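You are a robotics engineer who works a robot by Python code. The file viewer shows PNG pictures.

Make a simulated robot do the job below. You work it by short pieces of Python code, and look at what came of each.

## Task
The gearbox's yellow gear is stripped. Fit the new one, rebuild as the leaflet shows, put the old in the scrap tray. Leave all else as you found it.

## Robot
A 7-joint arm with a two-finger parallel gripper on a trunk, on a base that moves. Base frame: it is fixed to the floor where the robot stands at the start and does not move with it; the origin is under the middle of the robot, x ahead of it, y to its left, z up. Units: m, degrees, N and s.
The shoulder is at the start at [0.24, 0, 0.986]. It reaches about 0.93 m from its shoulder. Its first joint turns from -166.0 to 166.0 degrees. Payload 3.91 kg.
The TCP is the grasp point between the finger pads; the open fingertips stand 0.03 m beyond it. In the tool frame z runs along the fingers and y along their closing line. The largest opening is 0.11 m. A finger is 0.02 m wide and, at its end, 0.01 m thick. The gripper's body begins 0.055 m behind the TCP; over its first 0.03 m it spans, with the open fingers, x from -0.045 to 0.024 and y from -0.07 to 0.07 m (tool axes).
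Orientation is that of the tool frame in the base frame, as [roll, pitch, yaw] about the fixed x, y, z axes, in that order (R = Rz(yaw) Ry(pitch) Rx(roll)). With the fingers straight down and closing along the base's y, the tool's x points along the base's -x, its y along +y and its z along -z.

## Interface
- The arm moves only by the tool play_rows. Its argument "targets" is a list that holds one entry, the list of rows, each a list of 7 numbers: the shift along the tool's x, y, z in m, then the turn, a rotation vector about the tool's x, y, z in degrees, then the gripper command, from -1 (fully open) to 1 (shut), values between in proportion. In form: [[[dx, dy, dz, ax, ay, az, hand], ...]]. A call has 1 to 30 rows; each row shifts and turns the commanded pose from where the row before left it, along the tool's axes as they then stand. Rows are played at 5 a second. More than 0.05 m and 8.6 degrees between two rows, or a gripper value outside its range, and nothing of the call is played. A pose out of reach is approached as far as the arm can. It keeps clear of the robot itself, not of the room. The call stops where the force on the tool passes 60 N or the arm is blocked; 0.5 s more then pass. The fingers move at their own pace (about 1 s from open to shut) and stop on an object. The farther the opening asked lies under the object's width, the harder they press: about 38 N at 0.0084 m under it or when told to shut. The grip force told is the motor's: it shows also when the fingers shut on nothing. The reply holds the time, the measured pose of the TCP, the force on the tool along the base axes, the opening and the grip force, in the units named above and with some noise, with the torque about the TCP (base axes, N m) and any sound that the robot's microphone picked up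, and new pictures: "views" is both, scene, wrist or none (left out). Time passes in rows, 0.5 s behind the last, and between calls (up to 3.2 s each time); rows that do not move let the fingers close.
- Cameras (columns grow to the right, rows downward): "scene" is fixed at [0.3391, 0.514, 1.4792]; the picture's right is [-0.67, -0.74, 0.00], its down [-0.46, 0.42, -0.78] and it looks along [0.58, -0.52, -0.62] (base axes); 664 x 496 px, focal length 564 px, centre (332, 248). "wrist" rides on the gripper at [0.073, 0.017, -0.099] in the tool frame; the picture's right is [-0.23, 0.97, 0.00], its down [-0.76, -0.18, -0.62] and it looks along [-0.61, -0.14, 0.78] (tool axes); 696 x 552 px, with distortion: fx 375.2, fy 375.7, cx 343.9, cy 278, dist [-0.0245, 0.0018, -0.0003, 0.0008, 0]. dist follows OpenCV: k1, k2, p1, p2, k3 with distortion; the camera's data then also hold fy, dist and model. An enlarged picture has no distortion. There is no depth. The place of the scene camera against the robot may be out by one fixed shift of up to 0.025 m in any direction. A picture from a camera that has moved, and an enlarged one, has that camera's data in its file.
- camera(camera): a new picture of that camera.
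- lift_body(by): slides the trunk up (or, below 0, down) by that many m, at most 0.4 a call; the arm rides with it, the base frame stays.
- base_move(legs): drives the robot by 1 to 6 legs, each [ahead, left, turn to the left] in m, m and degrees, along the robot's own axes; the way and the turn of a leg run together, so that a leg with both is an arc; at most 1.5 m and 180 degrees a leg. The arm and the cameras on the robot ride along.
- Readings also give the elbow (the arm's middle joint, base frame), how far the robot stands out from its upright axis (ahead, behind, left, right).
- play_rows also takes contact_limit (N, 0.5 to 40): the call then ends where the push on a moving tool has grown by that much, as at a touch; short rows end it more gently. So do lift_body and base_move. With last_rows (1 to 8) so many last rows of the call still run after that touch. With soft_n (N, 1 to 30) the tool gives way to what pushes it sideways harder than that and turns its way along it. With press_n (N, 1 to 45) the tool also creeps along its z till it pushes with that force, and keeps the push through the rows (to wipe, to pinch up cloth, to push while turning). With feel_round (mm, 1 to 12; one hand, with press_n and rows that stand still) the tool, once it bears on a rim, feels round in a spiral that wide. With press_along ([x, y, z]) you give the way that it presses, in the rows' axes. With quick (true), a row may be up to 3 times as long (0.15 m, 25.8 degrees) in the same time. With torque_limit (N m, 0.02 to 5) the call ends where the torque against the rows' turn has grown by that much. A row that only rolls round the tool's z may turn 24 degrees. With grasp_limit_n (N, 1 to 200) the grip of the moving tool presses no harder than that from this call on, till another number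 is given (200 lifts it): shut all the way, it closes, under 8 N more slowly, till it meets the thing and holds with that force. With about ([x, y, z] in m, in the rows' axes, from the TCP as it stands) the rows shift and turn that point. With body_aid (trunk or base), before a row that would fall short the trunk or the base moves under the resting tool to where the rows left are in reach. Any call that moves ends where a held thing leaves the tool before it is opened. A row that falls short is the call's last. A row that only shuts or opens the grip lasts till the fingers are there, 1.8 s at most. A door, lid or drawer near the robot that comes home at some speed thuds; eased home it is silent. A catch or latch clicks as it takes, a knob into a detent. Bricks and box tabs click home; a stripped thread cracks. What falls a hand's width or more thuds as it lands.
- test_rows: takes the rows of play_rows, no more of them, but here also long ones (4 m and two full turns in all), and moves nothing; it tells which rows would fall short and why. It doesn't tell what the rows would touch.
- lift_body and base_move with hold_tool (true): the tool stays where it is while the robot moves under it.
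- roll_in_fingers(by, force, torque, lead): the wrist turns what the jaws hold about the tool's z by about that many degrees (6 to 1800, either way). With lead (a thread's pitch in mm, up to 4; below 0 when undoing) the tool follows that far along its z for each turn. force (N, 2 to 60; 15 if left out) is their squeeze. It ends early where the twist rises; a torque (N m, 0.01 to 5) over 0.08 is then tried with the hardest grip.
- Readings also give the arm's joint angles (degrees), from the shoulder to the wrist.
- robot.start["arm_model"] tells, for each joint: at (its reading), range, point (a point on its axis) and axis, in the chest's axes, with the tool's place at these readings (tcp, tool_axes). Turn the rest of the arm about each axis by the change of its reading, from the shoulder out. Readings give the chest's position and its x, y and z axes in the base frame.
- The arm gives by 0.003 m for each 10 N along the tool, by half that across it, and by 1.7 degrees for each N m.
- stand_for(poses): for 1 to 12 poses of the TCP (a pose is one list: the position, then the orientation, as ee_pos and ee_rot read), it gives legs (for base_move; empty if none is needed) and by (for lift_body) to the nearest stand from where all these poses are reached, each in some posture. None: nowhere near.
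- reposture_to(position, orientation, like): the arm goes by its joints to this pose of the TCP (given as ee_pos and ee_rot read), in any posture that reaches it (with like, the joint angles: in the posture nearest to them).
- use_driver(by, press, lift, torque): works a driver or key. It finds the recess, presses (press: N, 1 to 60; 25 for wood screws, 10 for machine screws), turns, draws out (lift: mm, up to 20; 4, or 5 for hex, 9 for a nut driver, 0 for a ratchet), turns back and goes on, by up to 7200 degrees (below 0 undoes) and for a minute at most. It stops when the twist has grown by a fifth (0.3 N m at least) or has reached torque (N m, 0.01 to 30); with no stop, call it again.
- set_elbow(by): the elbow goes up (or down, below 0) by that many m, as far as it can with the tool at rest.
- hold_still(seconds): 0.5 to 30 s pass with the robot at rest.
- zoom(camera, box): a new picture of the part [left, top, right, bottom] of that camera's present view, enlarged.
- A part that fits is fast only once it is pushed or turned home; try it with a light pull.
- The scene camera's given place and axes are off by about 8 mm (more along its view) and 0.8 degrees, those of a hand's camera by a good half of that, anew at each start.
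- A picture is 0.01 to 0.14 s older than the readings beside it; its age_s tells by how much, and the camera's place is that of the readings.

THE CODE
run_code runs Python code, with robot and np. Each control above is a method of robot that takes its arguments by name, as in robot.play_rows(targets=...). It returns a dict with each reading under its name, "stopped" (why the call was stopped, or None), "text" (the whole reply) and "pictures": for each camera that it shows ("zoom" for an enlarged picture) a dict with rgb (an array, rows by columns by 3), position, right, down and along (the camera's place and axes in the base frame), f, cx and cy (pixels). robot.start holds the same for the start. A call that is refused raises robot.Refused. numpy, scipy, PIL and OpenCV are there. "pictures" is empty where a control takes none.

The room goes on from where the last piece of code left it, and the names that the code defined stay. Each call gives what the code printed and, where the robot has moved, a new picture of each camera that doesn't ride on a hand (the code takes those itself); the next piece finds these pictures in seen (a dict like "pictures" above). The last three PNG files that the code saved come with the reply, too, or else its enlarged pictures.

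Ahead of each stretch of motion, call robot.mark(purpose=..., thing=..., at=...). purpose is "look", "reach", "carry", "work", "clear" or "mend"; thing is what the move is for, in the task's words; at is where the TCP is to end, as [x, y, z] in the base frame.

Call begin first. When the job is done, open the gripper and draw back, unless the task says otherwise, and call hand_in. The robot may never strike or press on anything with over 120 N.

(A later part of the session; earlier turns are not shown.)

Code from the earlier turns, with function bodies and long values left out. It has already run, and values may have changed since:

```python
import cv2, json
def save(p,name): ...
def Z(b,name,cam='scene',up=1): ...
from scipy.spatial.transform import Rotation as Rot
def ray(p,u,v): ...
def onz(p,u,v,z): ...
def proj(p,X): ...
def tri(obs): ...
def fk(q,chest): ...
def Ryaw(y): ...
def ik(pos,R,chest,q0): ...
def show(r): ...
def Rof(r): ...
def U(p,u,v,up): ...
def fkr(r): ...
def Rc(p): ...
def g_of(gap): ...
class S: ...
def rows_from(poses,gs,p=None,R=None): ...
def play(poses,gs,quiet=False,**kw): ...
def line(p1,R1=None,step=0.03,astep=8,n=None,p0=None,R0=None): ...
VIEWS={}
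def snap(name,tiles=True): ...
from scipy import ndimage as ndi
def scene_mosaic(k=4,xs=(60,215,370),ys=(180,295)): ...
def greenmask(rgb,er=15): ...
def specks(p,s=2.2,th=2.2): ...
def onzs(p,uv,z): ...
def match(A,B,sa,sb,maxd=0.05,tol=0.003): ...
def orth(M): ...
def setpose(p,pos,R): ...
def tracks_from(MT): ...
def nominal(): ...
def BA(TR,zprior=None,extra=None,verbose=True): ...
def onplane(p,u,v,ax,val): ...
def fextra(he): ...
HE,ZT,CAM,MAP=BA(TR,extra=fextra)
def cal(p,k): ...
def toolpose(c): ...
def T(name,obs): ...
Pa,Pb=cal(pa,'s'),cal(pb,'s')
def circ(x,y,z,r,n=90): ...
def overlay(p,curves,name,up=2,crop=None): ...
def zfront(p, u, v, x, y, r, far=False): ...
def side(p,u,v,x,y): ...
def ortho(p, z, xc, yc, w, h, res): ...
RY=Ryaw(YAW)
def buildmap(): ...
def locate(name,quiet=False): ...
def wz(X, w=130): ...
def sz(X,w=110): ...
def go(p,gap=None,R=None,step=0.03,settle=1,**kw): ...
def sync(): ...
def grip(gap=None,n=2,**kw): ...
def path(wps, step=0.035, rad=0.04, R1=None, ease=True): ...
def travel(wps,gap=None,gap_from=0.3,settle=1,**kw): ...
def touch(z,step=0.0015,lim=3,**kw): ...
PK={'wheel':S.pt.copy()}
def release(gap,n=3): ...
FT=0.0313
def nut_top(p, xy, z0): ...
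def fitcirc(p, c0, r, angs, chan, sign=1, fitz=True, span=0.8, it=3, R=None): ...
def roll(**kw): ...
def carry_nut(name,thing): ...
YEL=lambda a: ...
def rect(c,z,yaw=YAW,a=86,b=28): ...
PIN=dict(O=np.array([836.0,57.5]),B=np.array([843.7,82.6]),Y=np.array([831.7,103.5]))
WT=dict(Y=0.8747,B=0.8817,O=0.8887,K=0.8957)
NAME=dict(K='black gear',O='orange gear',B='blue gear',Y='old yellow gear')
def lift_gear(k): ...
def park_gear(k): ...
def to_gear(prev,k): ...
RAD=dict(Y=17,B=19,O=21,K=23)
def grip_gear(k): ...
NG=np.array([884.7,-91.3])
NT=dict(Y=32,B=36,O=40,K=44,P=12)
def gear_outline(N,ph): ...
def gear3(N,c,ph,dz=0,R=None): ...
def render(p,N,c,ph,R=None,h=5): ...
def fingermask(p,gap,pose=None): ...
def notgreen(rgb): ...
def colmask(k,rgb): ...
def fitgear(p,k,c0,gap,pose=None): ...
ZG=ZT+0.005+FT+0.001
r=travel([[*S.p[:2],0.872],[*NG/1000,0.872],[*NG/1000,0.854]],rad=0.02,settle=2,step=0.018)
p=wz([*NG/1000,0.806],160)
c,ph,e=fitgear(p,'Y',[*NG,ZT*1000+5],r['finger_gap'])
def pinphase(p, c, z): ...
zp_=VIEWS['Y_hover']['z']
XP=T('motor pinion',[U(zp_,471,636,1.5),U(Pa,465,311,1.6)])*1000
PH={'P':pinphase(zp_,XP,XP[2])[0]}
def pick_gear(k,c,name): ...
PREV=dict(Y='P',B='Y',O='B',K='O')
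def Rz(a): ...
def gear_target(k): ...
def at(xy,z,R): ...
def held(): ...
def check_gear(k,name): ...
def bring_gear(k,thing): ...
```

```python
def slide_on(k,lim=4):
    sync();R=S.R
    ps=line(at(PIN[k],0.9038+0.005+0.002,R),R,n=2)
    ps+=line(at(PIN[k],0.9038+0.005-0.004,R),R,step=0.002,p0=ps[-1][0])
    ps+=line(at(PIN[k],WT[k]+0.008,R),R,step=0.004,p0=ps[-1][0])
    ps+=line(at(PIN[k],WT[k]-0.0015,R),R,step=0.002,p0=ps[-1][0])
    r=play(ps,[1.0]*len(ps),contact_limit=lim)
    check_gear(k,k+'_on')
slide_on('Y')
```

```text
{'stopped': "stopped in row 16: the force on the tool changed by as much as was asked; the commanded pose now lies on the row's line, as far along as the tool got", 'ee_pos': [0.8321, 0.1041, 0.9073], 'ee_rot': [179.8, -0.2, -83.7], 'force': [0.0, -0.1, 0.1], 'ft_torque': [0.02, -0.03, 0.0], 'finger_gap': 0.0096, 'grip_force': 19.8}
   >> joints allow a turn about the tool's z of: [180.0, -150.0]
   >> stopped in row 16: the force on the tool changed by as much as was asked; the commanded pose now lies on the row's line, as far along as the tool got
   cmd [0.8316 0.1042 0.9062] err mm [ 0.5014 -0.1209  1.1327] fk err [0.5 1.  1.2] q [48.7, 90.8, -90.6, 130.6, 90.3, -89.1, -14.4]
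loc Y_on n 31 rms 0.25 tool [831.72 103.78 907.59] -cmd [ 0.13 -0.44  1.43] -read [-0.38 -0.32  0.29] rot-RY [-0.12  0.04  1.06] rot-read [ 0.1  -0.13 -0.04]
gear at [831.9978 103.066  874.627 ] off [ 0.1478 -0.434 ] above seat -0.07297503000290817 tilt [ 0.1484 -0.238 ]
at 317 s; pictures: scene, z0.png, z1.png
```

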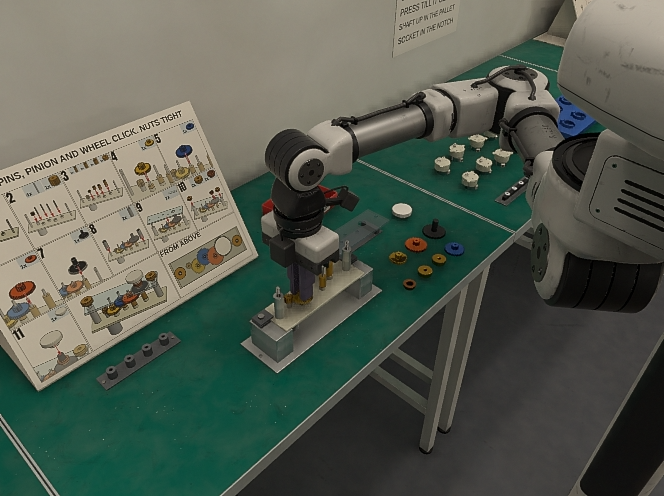

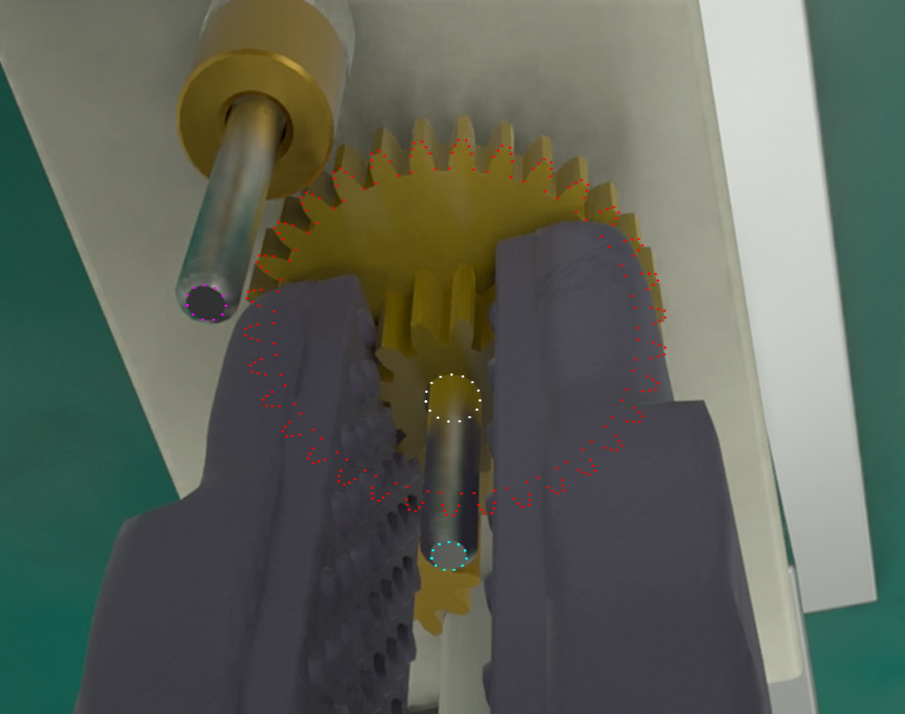

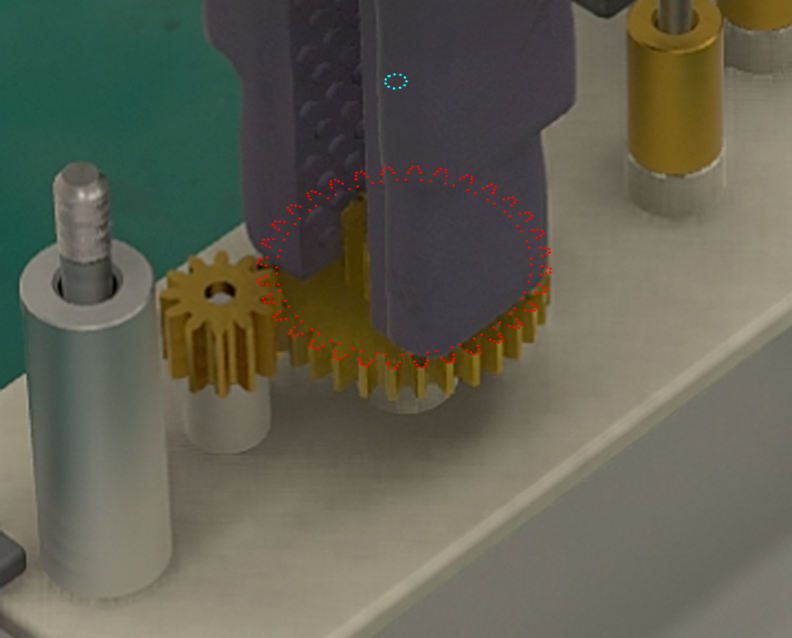

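```python
def fetch_gear(prevthing,k):
    sync();xy=PK[k][0][:2]
    robot.mark(purpose='clear',thing=prevthing,at=[*S.p[:2],0.97])
    release(0.026,1)
    robot.mark(purpose='reach',thing=NAME[k],at=[*xy,ZG])
    r=travel([[*S.p[:2],0.99],[xy[0]*.5+.42,-0.06,0.98],[*xy,0.93],[*xy,0.866 if k=='K' else 0.855]],rad=0.035,settle=2,step=0.03)
    d=locate(k+'_hover2')
    p=wz([*xy,0.806],185);c,ph,e=fitgear(p,k,[*xy*1000,ZT*1000+5],r['finger_gap']);print(c,ph,e)
    overlay(p,[gear3(NT[k],c,ph),circ(*c[:2],ZT*1000+14,2.1,20)],'z0.png',1.1)
    j=PREV[k];p=sz([*PIN[j]/1000,WT[j]]);PH[j],q=pinphase(p,PIN[j],WT[j]*1000+9);print('phase',j,PH[j],q)
    overlay(p,[gear3(12,[*PIN[j],WT[j]*1000+9],PH[j]),circ(*PIN[j],WT[j]*1000,RAD[j])],'z1.png',3.5,[200,150,460,340])
    return c
c=fetch_gear('new yellow gear','B')
```

```text
{'stopped': None, 'ee_pos': [0.7984, -0.2403, 0.853], 'ee_rot': [-179.9, 0.3, -84.1], 'force': [-0.2, -0.3, -0.5], 'ft_torque': [-0.02, 0.03, 0.01], 'finger_gap': 0.0254, 'grip_force': 0.0}
   >> mean force: [0.22, 0.05, -0.34]
   >> joints allow a turn about the tool's z of: [250.0, -100.0]
   cmd [ 0.7968 -0.2413  0.855 ] err mm [ 1.5713  1.0299 -2.    ] fk err [ 2.5  1.  -1.7] q [100.1, 80.1, -93.8, 123.7, 79.8, -92.3, -72.1]
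loc B_hover2 n 14 rms 0.46 tool [ 798.78 -241.12  853.44] -cmd [ 1.95  0.21 -1.56] -read [ 0.38 -0.82  0.44] rot-RY [ 0.15 -0.06  0.59] rot-read [-0.16  0.01 -0.11]
[ 797.1401 -241.8149  803.7571] 0.21917656369911642 0.020325345918536186
phase Y 14.286887649759636 0.3365444249686453
at 322 s; pictures: scene, z0.png, z1.png
```

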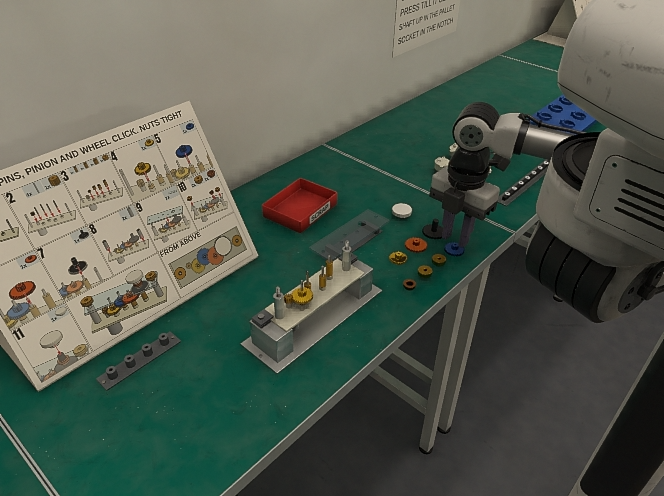

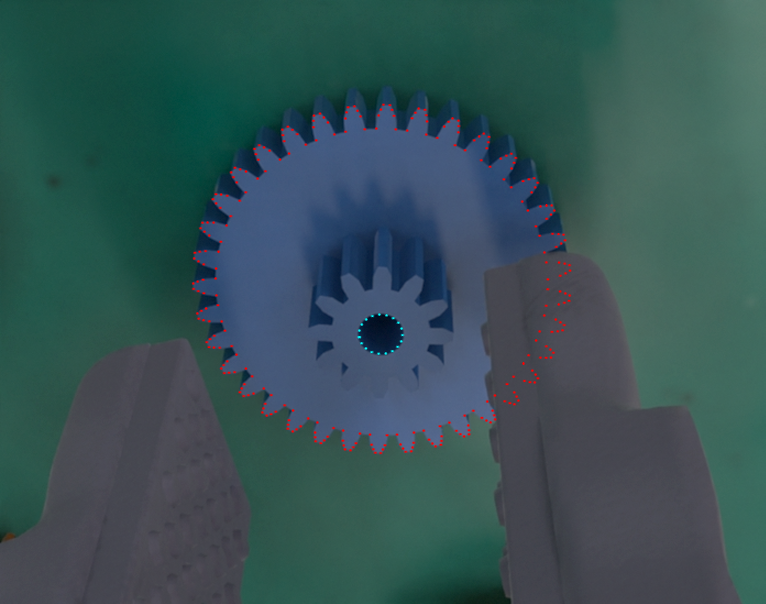

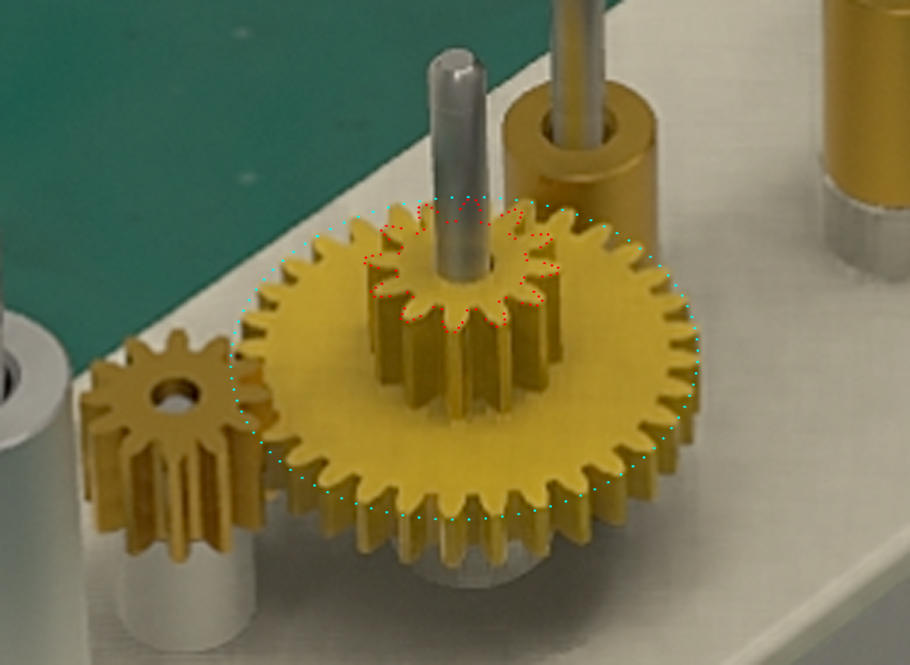

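```python
pick_gear('B',c,'B');bring_gear('B','blue gear')
```

```text
{'stopped': None, 'ee_pos': [0.7969, -0.2427, 0.8376], 'ee_rot': [-180.0, 0.2, -84.7], 'force': [0.1, -0.3, 0.6], 'ft_torque': [-0.01, 0.0, 0.0], 'finger_gap': 0.0254, 'grip_force': 0.0}
   >> joints allow a turn about the tool's z of: [250.0, -100.0]
   cmd [ 0.7971 -0.2418  0.8361] err mm [-0.2401 -0.8851  1.5429] fk err [ 0.2 -0.3  0.8] q [100.7, 78.9, -95.8, 123.3, 77.7, -91.2, -72.2]
{'stopped': None, 'ee_pos': [0.7967, -0.2424, 0.8376], 'ee_rot': [179.9, 0.0, -85.0], 'force': [0.0, 0.2, 0.3], 'ft_torque': [0.01, 0.01, 0.0], 'finger_gap': 0.0106, 'grip_force': 21.1}
   >> mean force: [0.14, 0.14, 0.15]
   >> joints allow a turn about the tool's z of: [250.0, -100.0]
   cmd [ 0.7971 -0.2418  0.8361] err mm [-0.4401 -0.5851  1.5429] fk err [ 0.2 -0.1  1.2] q [100.6, 79.0, -95.8, 123.4, 77.6, -91.3, -71.7]
loc B_pick n 11 rms 0.98 tool [ 796.86 -241.9   837.46] -cmd [-0.28 -0.09  1.4 ] -read [ 0.16  0.5  -0.14] rot-RY [-0.15  0.08 -0.24] rot-read [-0.14 -0.02 -0.04]
fit [ 797.1039 -241.8902  803.7571] 0.1742871996861375 0.017631273716688156 in hand [-0.0756 -0.2971 33.6992]
turn -0.64
{'stopped': None, 'ee_pos': [0.8431, 0.0824, 0.9462], 'ee_rot': [179.7, 0.0, -85.4], 'force': [0.6, -0.4, -0.7], 'ft_torque': [-0.01, -0.01, 0.02], 'finger_gap': 0.0106, 'grip_force': 21.1}
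   >> mean force: [0.16, -0.02, -0.07]
   >> joints allow a turn about the tool's z of: [190.0, -150.0]
   cmd [0.8435 0.0826 0.9475] err mm [-0.4091 -0.1895 -1.2997] fk err [-0.6  0.3 -0. ] q [52.0, 92.9, -84.6, 129.1, 95.8, -92.4, -17.0]
loc B_over n 41 rms 0.2 tool [842.85  82.01 947.59] -cmd [-0.66 -0.58  0.09] -read [-0.25 -0.39  1.39] rot-RY [-0.05  0.18 -0.7 ] rot-read [-0.02 -0.11 -0.1 ]
gear at [843.0302  82.0768 913.8869] off [-0.7198 -0.5232] above seat 32.186902005169145 tilt [ 0.1008 -0.1041]
at 328 s; pictures: scene, z0.png, z1.png
```

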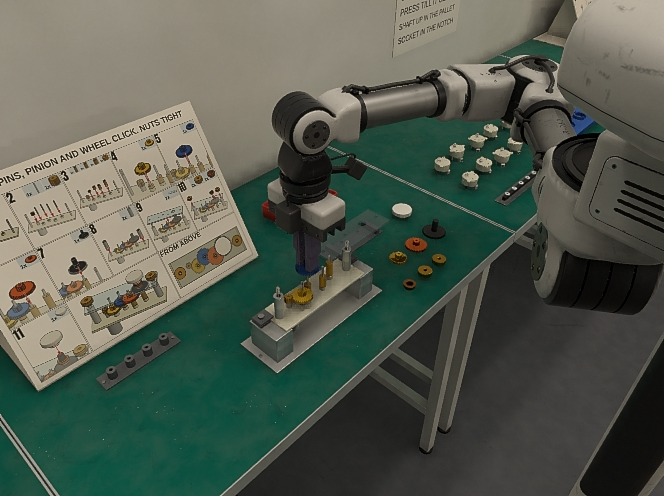

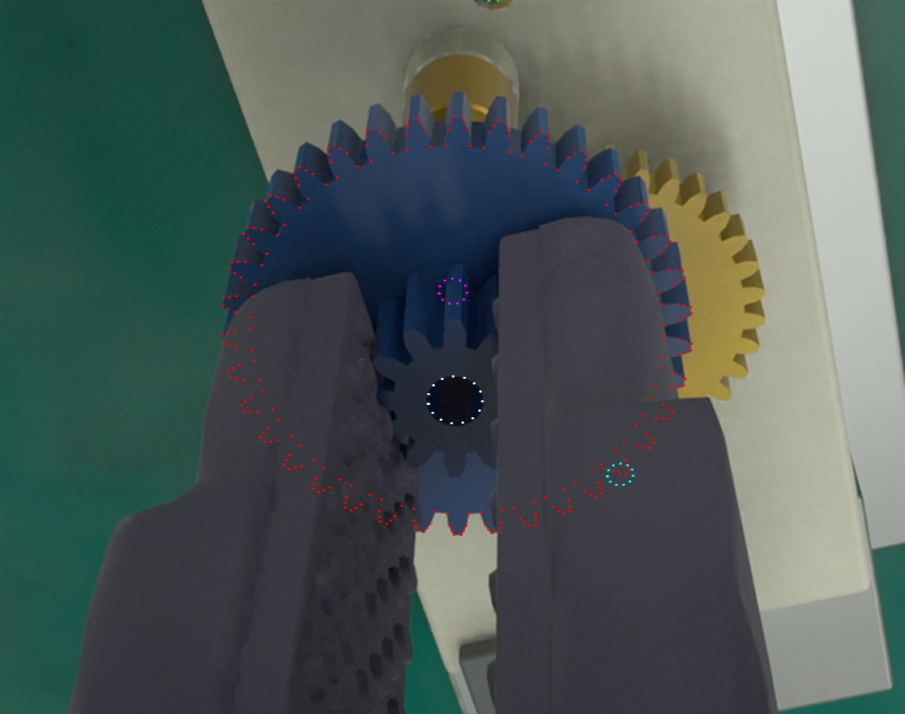

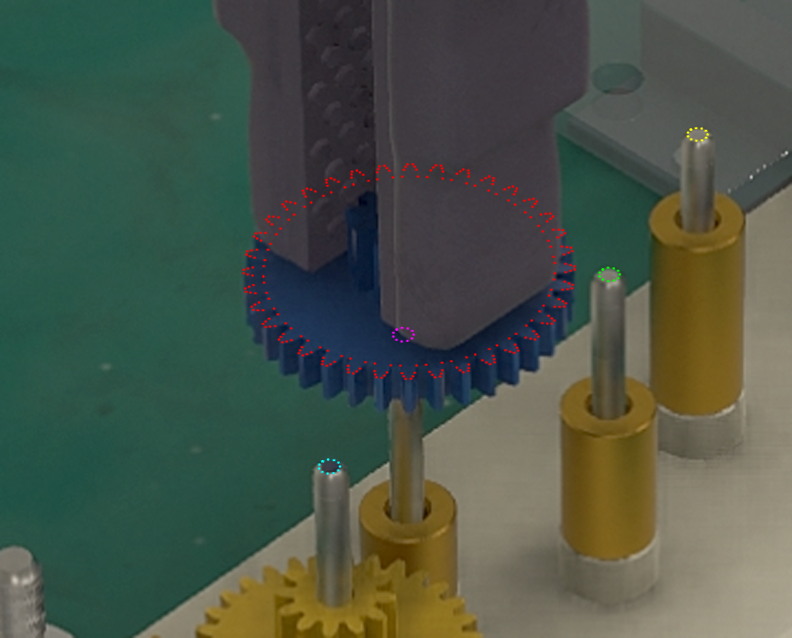

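```python
slide_on('B')
```

```text
{'stopped': "stopped in row 14: the force on the tool changed by as much as was asked; the commanded pose now lies on the row's line, as far along as the tool got", 'ee_pos': [0.8425, 0.0825, 0.9152], 'ee_rot': [179.7, 0.0, -85.4], 'force': [-0.4, -0.2, 1.2], 'ft_torque': [0.0, 0.03, 0.01], 'finger_gap': 0.0106, 'grip_force': 20.9}
   >> joints allow a turn about the tool's z of: [190.0, -150.0]
   >> stopped in row 14: the force on the tool changed by as much as was asked; the commanded pose now lies on the row's line, as far along as the tool got
   cmd [0.8436 0.0825 0.9139] err mm [-1.0684 -0.0286  1.3   ] fk err [0.  1.  1.1] q [51.9, 90.3, -88.9, 129.3, 91.1, -90.7, -16.9]
loc B_on n 32 rms 0.27 tool [843.59  82.64 915.33] -cmd [0.02 0.11 1.43] -read [1.09 0.14 0.13] rot-RY [-0.03  0.18 -0.72] rot-read [-0.   -0.11 -0.12]
gear at [843.7689  82.7197 881.6255] off [0.0189 0.1197] above seat -0.07453088516172102 tilt [ 0.1003 -0.122 ]
at 332 s; pictures: scene, z0.png, z1.png
```

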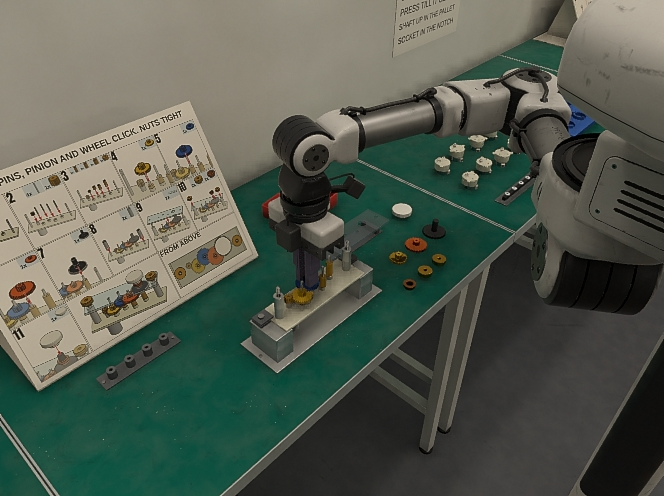

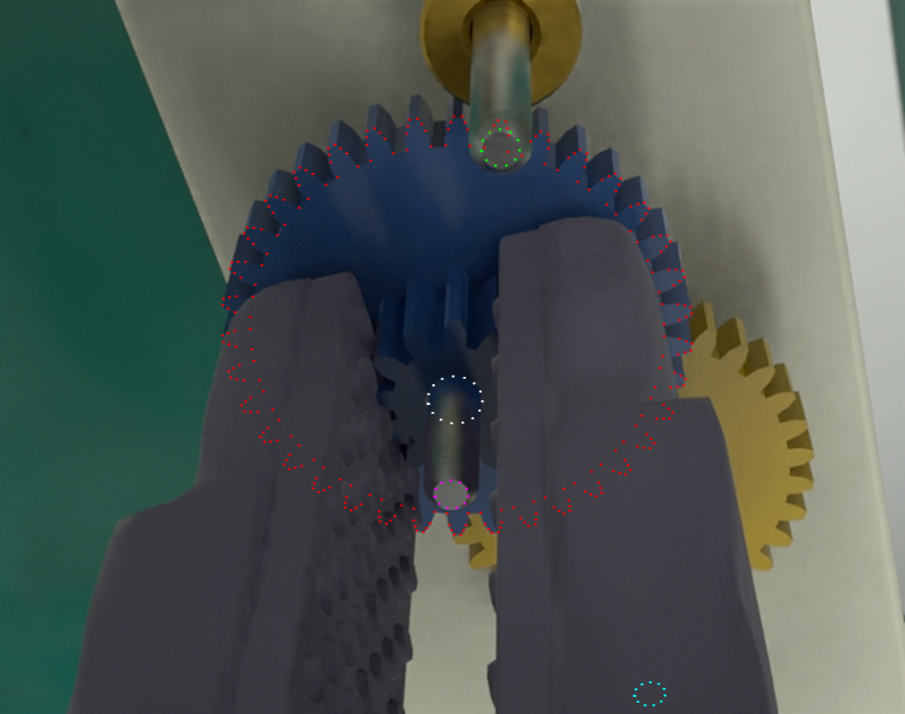

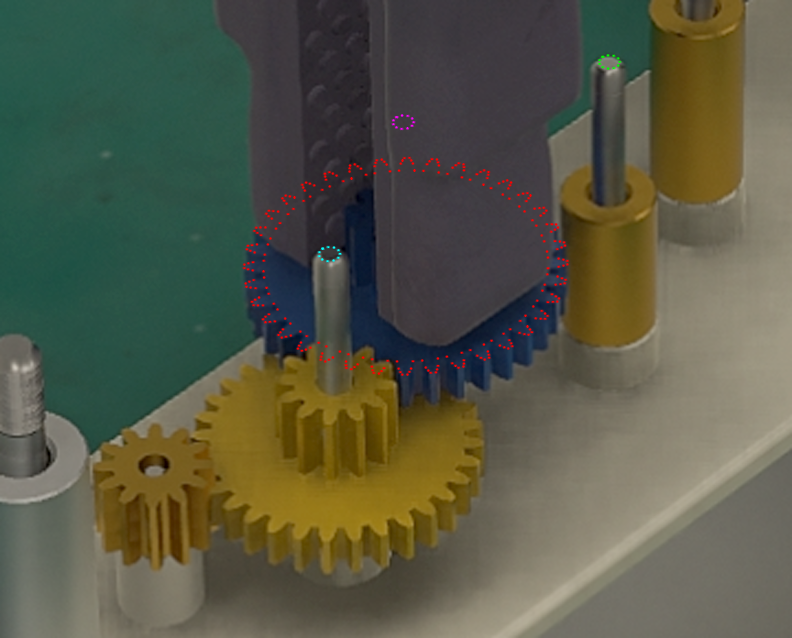

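```python
c=fetch_gear('blue gear','O')
```

```text
{'stopped': None, 'ee_pos': [0.8543, -0.1939, 0.8541], 'ee_rot': [-180.0, -0.2, -84.5], 'force': [-0.4, -0.7, -0.8], 'ft_torque': [-0.01, -0.02, 0.06], 'finger_gap': 0.0264, 'grip_force': 0.1}
   >> mean force: [0.35, 0.02, -0.8]
   >> joints allow a turn about the tool's z of: [240.0, -110.0]
   cmd [ 0.8541 -0.1965  0.855 ] err mm [ 0.2494  2.6274 -0.9   ] fk err [ 0.9  1.9 -1.7] q [88.0, 81.4, -93.6, 119.4, 80.5, -91.1, -63.8]
loc O_hover2 n 18 rms 0.5 tool [ 855.44 -195.28  854.34] -cmd [ 1.39  1.25 -0.66] -read [ 1.14 -1.38  0.24] rot-RY [-0.18 -0.19  0.19] rot-read [ 0.02 -0.18 -0.11]
[ 854.2296 -196.1038  803.7571] 0.7243378482257892 0.027326684445142746
phase B 17.76979972961034 0.4567578522875394
at 336 s; pictures: scene, z0.png, z1.png
```

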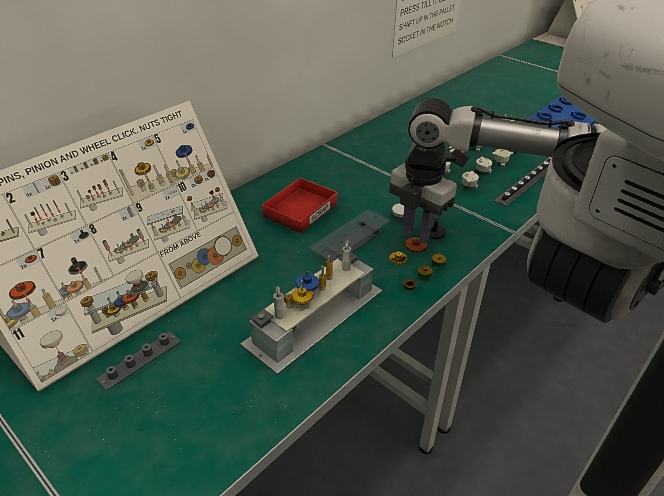

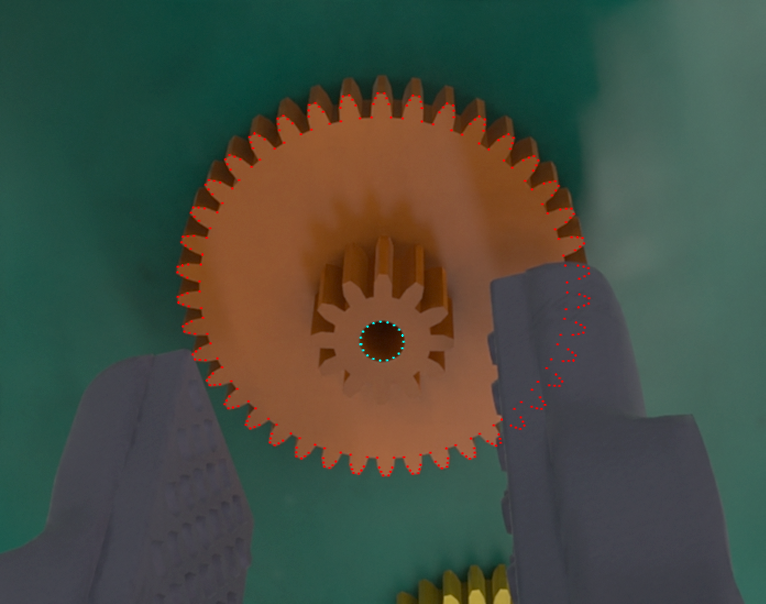

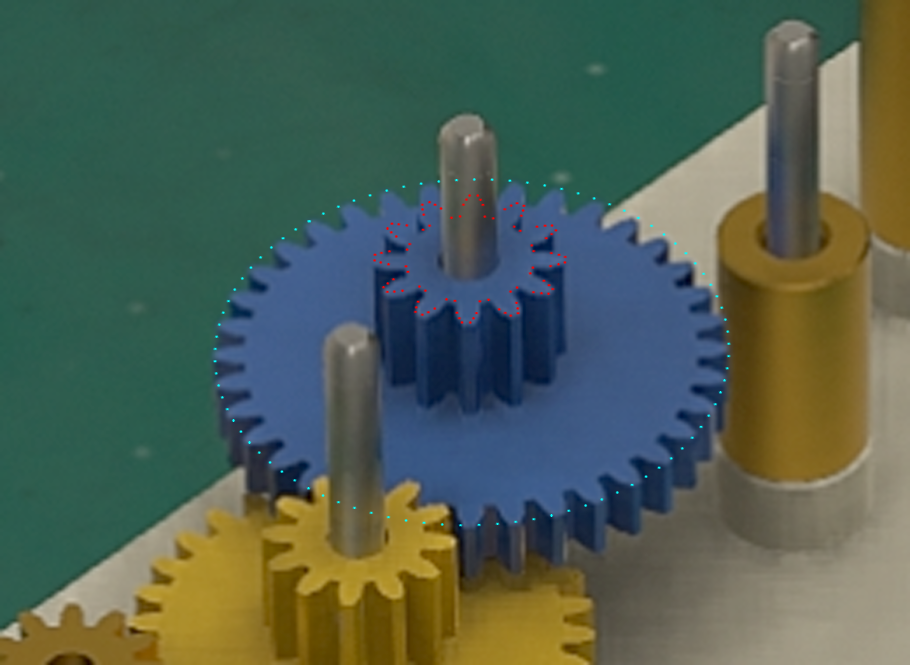

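```python
PH['B']=19.0
pick_gear('O',c,'O');bring_gear('O','orange gear')
```

```text
{'stopped': None, 'ee_pos': [0.854, -0.195, 0.8359], 'ee_rot': [179.8, 0.3, -84.5], 'force': [0.1, -0.1, -0.3], 'ft_torque': [0.03, -0.01, 0.0], 'finger_gap': 0.0264, 'grip_force': 0.1}
   >> joints allow a turn about the tool's z of: [240.0, -110.0]
   cmd [ 0.8542 -0.1961  0.8361] err mm [-0.2296  1.1038 -0.1571] fk err [-1.   1.2 -0.5] q [88.3, 80.0, -95.5, 118.8, 78.9, -90.1, -64.4]
{'stopped': None, 'ee_pos': [0.854, -0.1949, 0.8358], 'ee_rot': [179.9, 0.2, -84.9], 'force': [-0.1, 0.2, -0.2], 'ft_torque': [-0.03, 0.01, 0.02], 'finger_gap': 0.0103, 'grip_force': 19.9}
   >> mean force: [-0.19, -0.01, -0.16]
   >> joints allow a turn about the tool's z of: [240.0, -110.0]
   cmd [ 0.8542 -0.1961  0.8361] err mm [-0.2296  1.2038 -0.2571] fk err [-1.1  0.7 -0.5] q [88.3, 80.0, -95.5, 118.8, 78.8, -90.2, -64.0]
loc O_pick n 12 rms 0.55 tool [ 853.9  -195.94  836.1 ] -cmd [-0.33  0.16  0.05] -read [-0.1  -1.04  0.3 ] rot-RY [ 0.16  0.19 -0.22] rot-read [-0.03  0.07 -0.12]
fit [ 854.1483 -196.2501  803.7571] 0.616412832344638 0.018598247319459915 in hand [ 0.4271 -0.3189 32.3435]
turn 2.71
{'stopped': None, 'ee_pos': [0.8355, 0.0568, 0.946], 'ee_rot': [179.9, 0.0, -82.0], 'force': [0.4, -0.3, -0.5], 'ft_torque': [-0.02, 0.01, -0.03], 'finger_gap': 0.0103, 'grip_force': 18.7}
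   >> mean force: [0.58, -0.17, -0.23]
   >> joints allow a turn about the tool's z of: [200.0, -150.0]
   cmd [0.8358 0.0579 0.9461] err mm [-0.2869 -1.0954 -0.1455] fk err [-0.5 -1.2 -0.3] q [56.7, 91.8, -83.7, 131.4, 95.7, -93.6, -22.9]
loc O_over n 49 rms 0.17 tool [834.92  56.4  946.86] -cmd [-0.87 -1.5   0.72] -read [-0.58 -0.4   0.86] rot-RY [-0.1   0.21  2.76] rot-read [-0.09  0.11 -0.04]
gear at [835.1791  55.9572 914.5193] off [-0.8709 -1.6428] above seat 25.819299540488373 tilt [0.0074 0.2551]
at 342 s; pictures: scene, z0.png, z1.png
```

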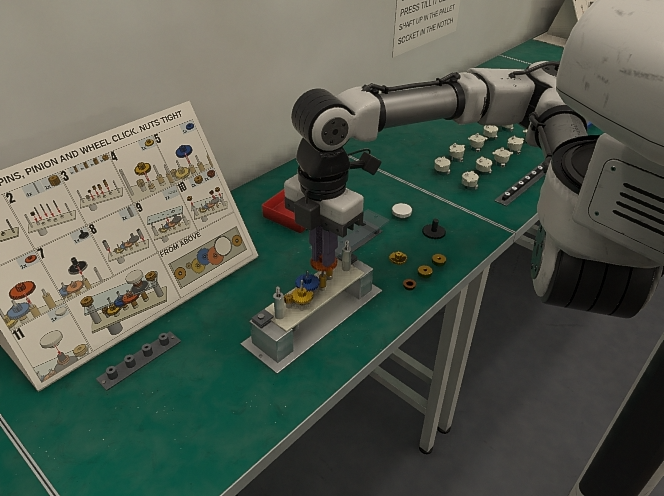

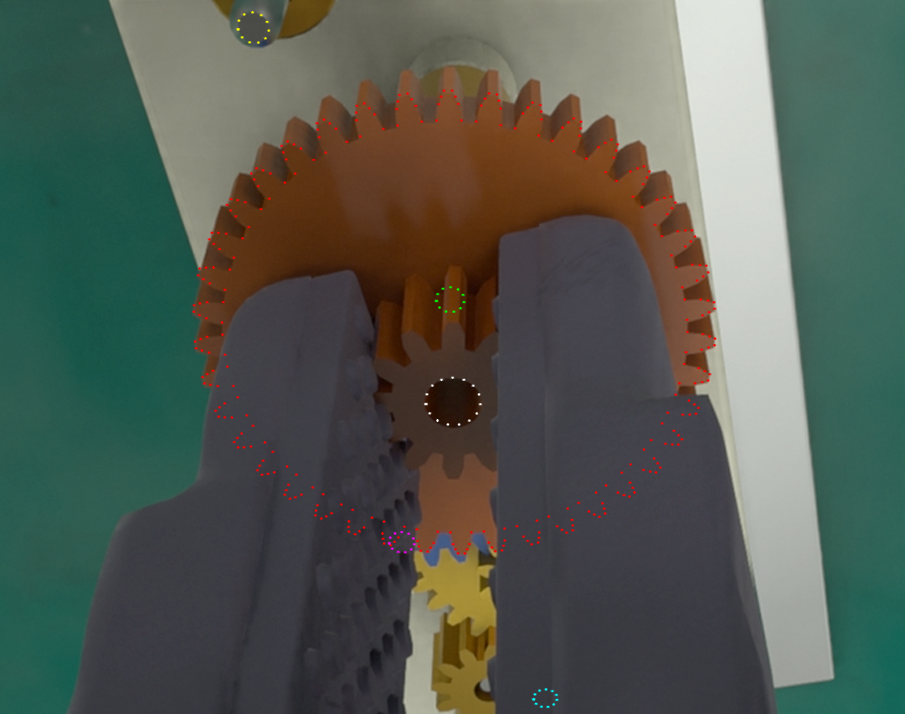

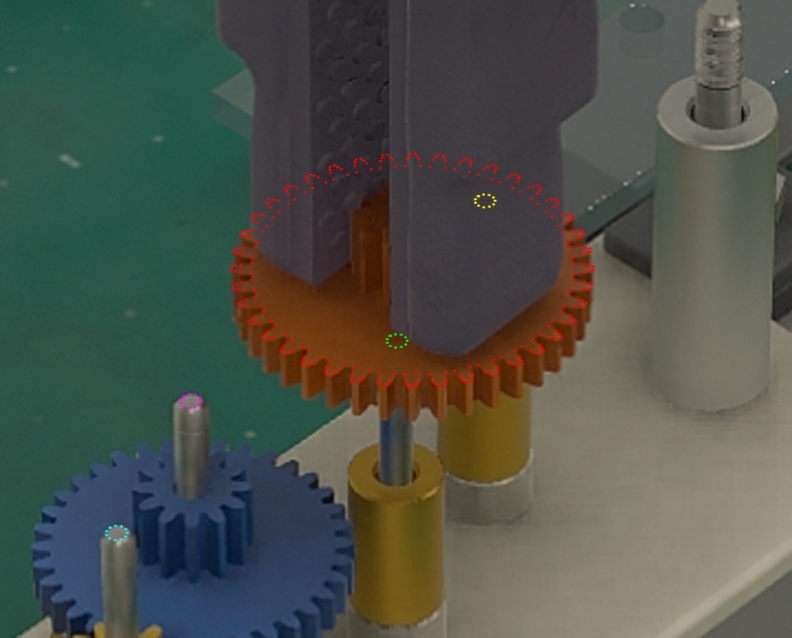

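```python
slide_on('O')
```

```text
{'stopped': None, 'ee_pos': [0.8362, 0.06, 0.921], 'ee_rot': [179.9, 0.1, -82.0], 'force': [0.0, -1.1, 4.7], 'ft_torque': [0.01, 0.0, 0.01], 'finger_gap': 0.0103, 'grip_force': 19.2}
   >> joints allow a turn about the tool's z of: [190.0, -140.0]
   cmd [0.8358 0.058  0.9195] err mm [0.4093 1.9608 1.4561] fk err [0.3 0.4 0.6] q [56.5, 90.6, -87.7, 131.6, 92.1, -91.4, -22.7]
loc O_on n 41 rms 0.2 tool [835.73  58.38 921.19] -cmd [-0.06  0.34  1.65] -read [-0.47 -1.62  0.19] rot-RY [-0.06  0.2   2.78] rot-read [-0.15  0.09 -0.02]
gear at [835.9877  57.9613 888.8447] off [-0.0623  0.3613] above seat 0.14470115607605294 tilt [0.0029 0.2116]
at 345 s; pictures: scene, z0.png, z1.png
```

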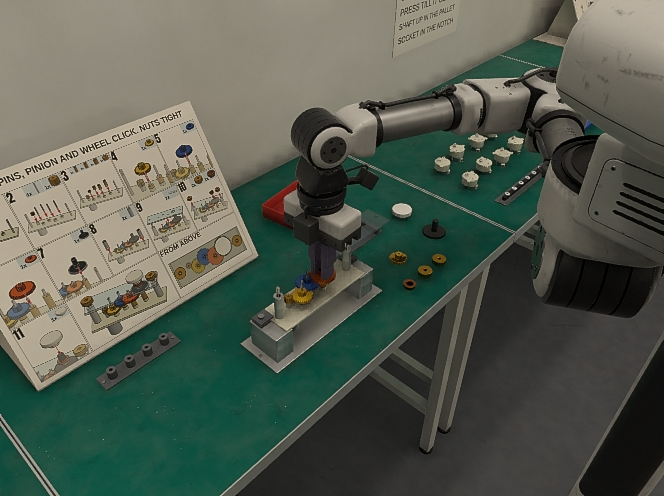

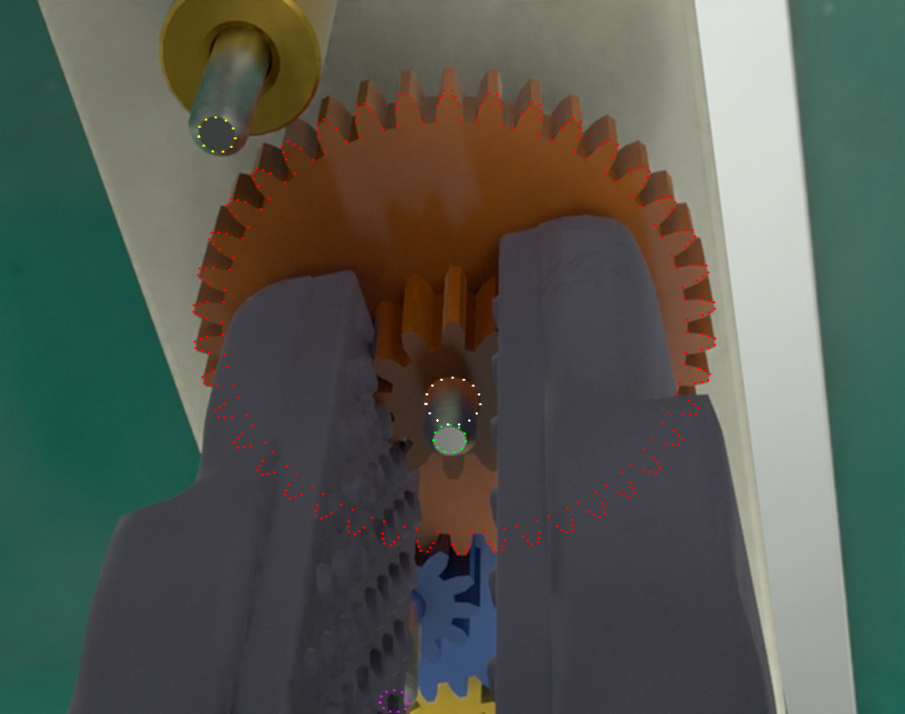

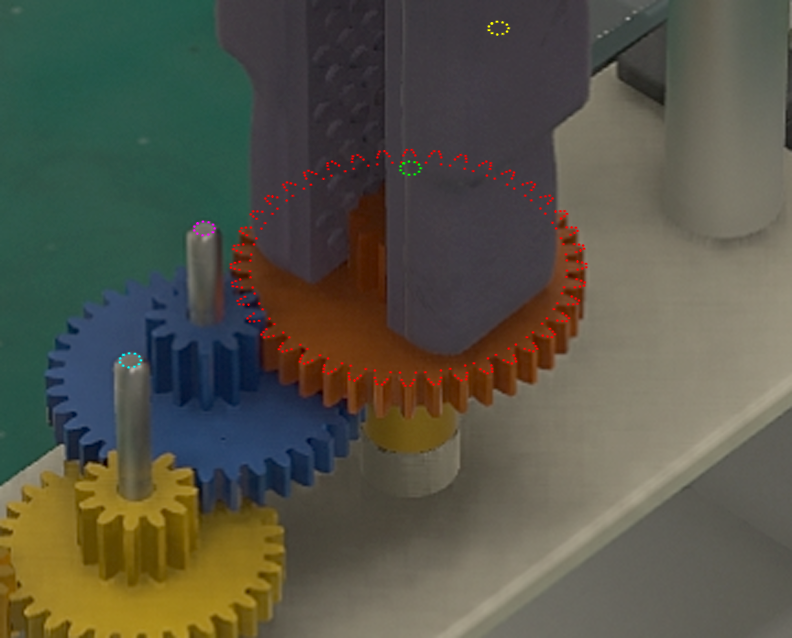

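```python
c=fetch_gear('orange gear','K')
```

```text
{'stopped': None, 'ee_pos': [0.8609, -0.2552, 0.8622], 'ee_rot': [179.8, 0.2, -84.4], 'force': [-0.3, 0.0, -0.3], 'ft_torque': [-0.01, 0.04, 0.05], 'finger_gap': 0.0261, 'grip_force': 0.0}
   >> mean force: [0.12, 0.02, -0.61]
   >> joints allow a turn about the tool's z of: [250.0, -90.0]
   cmd [ 0.8593 -0.2566  0.866 ] err mm [ 1.6038  1.3671 -3.8   ] fk err [ 1.1  0.3 -5.4] q [90.7, 82.1, -91.4, 112.3, 82.3, -91.9, -74.0]
loc K_hover2 n 15 rms 0.36 tool [ 861.06 -255.45  861.25] -cmd [ 1.76  1.11 -4.75] -read [ 0.16 -0.25 -0.95] rot-RY [0.06 0.21 0.4 ] rot-read [-0.12 -0.01  0.  ]
[ 859.7294 -254.6285  803.7571] 1.4971281728890435 0.14019271731376648
phase O 23.12014076582012 0.21706797699466518
at 350 s; pictures: scene, z0.png, z1.png
```

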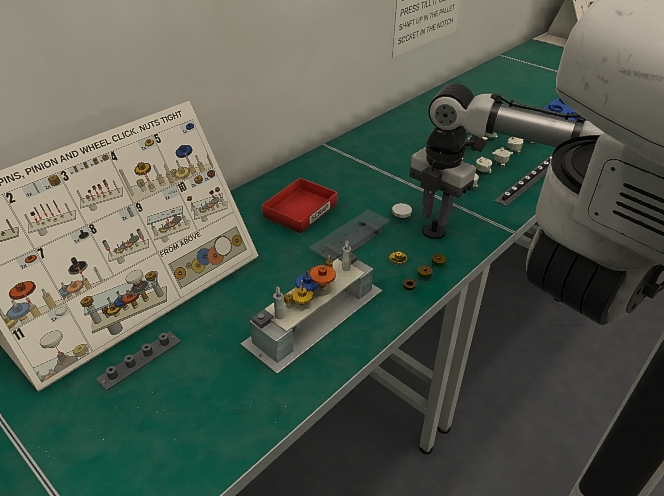

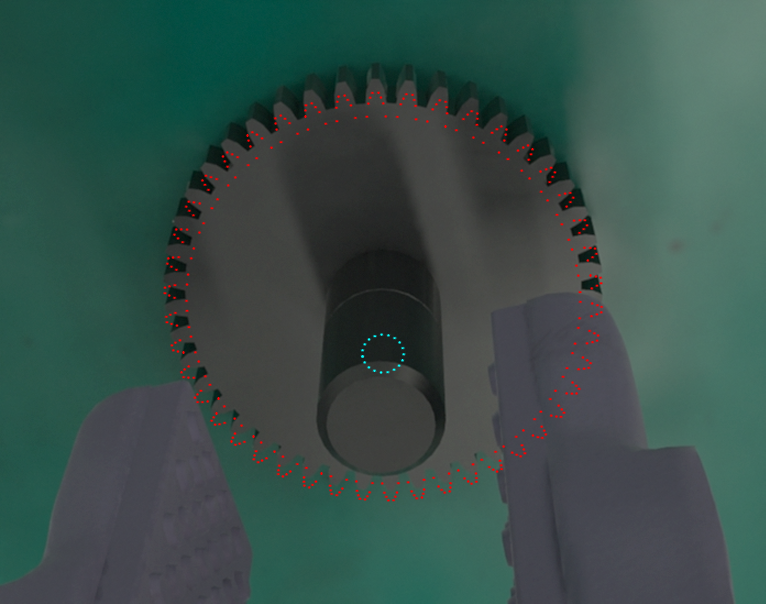

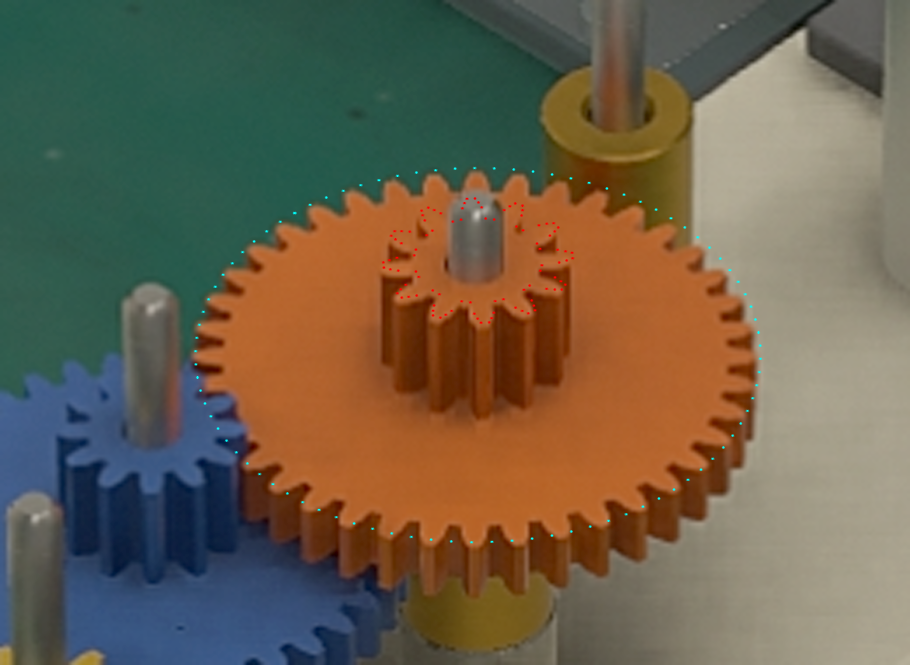

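```python
_cm=colmask
def colmask(k,rgb):
    if k!='K': return _cm(k,rgb)
    a=cv2.GaussianBlur(rgb.astype(np.float32),(0,0),1.0);return (a[...,1]-a[...,0]<13).astype(np.float32)
xy=PK['K'][0][:2]
p=wz([*xy,0.806],185);c,ph,e=fitgear(p,'K',[*xy*1000,ZT*1000+5],0.026);print(c,ph,e,S.last['chest position'])
overlay(p,[gear3(44,c,ph),circ(*c[:2],ZT*1000+31.1,5,40)],'z0.png',1.3)
```

```text
[ 859.5906 -255.526   803.7571] 1.3409089327935184 0.05106499418616295 [0.3822, -0.0003, 1.1101]
at 350 s; pictures: z0.png
```

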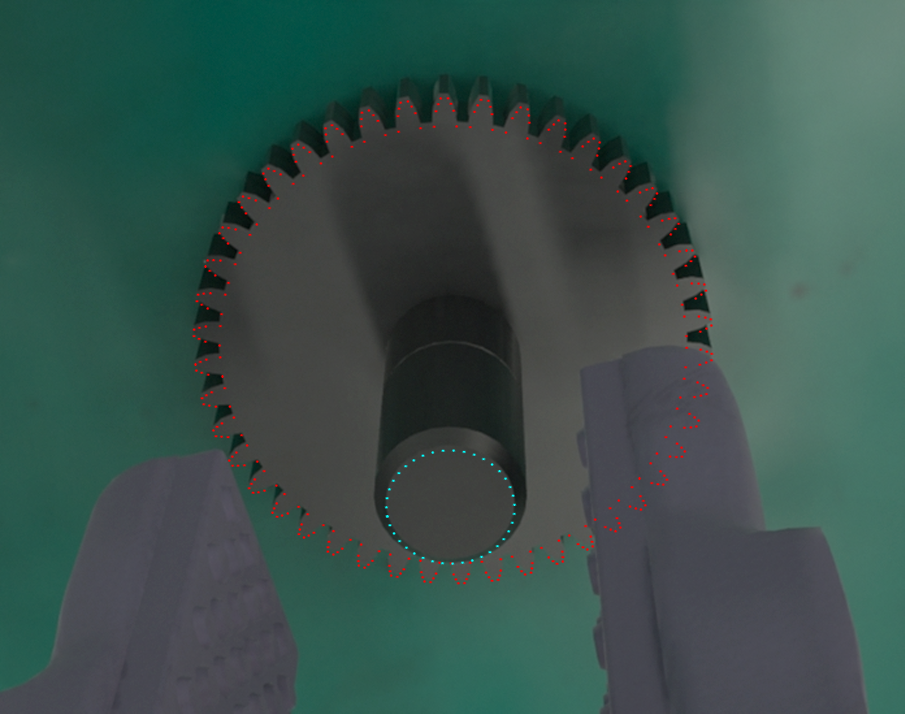

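```python
from scipy.optimize import minimize
def edgefit(p,k,c,ph,gap):
    N=NT[k];g=cv2.GaussianBlur(np.log(p['rgb'].astype(np.float32)[...,0]+8),(0,0),1.2);fm=fingermask(p,gap)
    def pts(x):
        P=gear3(N,np.array(c)+[x[0],x[1],0],ph+x[2]*2.5);Q=np.roll(P,-1,0);M=(P+Q)/2;t=Q-P;n=np.c_[t[:,1],-t[:,0],0*t[:,0]];n/=np.linalg.norm(n,axis=1)[:,None]
        return proj(p,M-n*0.00015),proj(p,M+n*0.00015)
    a,_=pts([0,0,0]);ok=~ndi.map_coordinates(cv2.dilate(fm.astype(np.uint8),np.ones((9,9))),a[:,::-1].T,order=0).astype(bool)
    def sc(x):
        a,b=pts(x);return -(ndi.map_coordinates(g,a[ok][:,::-1].T,order=1)-ndi.map_coordinates(g,b[ok][:,::-1].T,order=1)).mean()
    gr=np.arange(-0.9,0.91,0.15);x0=min(((sc([u,v,w]),u,v,w) for u in gr for v in gr for w in gr[3:-3]))[1:]
    s=minimize(sc,x0,method='Nelder-Mead',options=dict(initial_simplex=np.array(x0)+np.r_[np.zeros((1,3)),np.eye(3)*.08]))
    return np.array(c)+[s.x[0],s.x[1],0],ph+s.x[2]*2.5,-s.fun
_fg=fitgear
def fitgear(p,k,c0,gap,pose=None):
    c,ph,e=_fg(p,k,c0,gap,pose)
    return edgefit(p,k,c,ph,gap) if k=='K' else (c,ph,e)
c,ph,e=edgefit(p,'K',c,ph,0.026);print(c,ph,e)
assert np.linalg.norm(c[:2]-[859.6,-255.9])<0.6
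pick_gear('K',c,'K')
dd=VIEWS['K_pick'];cc,G=held();overlay(dd['z'],[gear3(44,cc,0,0,G),circ(*cc[:2],ZT*1000+31.1,5,40)],'z0.png',1.4)
```

```text
[ 859.5609 -255.9693  803.7571] 1.503989062784355 0.47580665349960327
{'stopped': None, 'ee_pos': [0.8587, -0.2565, 0.8377], 'ee_rot': [-179.8, 0.4, -84.8], 'force': [0.3, 0.8, 0.3], 'ft_torque': [-0.03, 0.01, -0.04], 'finger_gap': 0.0261, 'grip_force': 0.0}
   >> joints allow a turn about the tool's z of: [250.0, -100.0]
   cmd [ 0.8596 -0.256   0.8366] err mm [-0.8609 -0.5307  1.1429] fk err [-0.8 -0.2  0.1] q [91.3, 80.0, -93.6, 112.0, 79.8, -90.2, -74.1]
{'stopped': None, 'ee_pos': [0.8587, -0.2567, 0.8375], 'ee_rot': [-179.7, 0.3, -84.7], 'force': [0.0, -0.1, 0.1], 'ft_torque': [-0.01, 0.0, -0.01], 'finger_gap': 0.0114, 'grip_force': 18.2}
   >> mean force: [-0.08, 0.25, -0.04]
   >> joints allow a turn about the tool's z of: [250.0, -100.0]
   cmd [ 0.8596 -0.256   0.8366] err mm [-0.8609 -0.7307  0.9429] fk err [-0.3  0.4 -0.2] q [91.3, 79.9, -93.6, 112.1, 79.6, -90.1, -74.1]
loc K_pick n 10 rms 0.31 tool [ 858.95 -255.99  837.6 ] -cmd [-0.61 -0.02  1.04] -read [0.25 0.71 0.1 ] rot-RY [ 0.31 -0.28 -0.08] rot-read [-0.02 -0.01 -0.18]
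fit [ 859.3895 -255.9644  803.7571] 1.5872721011412176 0.5392007827758789 in hand [ 0.1814 -0.2568 33.8418]
at 353 s; pictures: scene, z0.png
```

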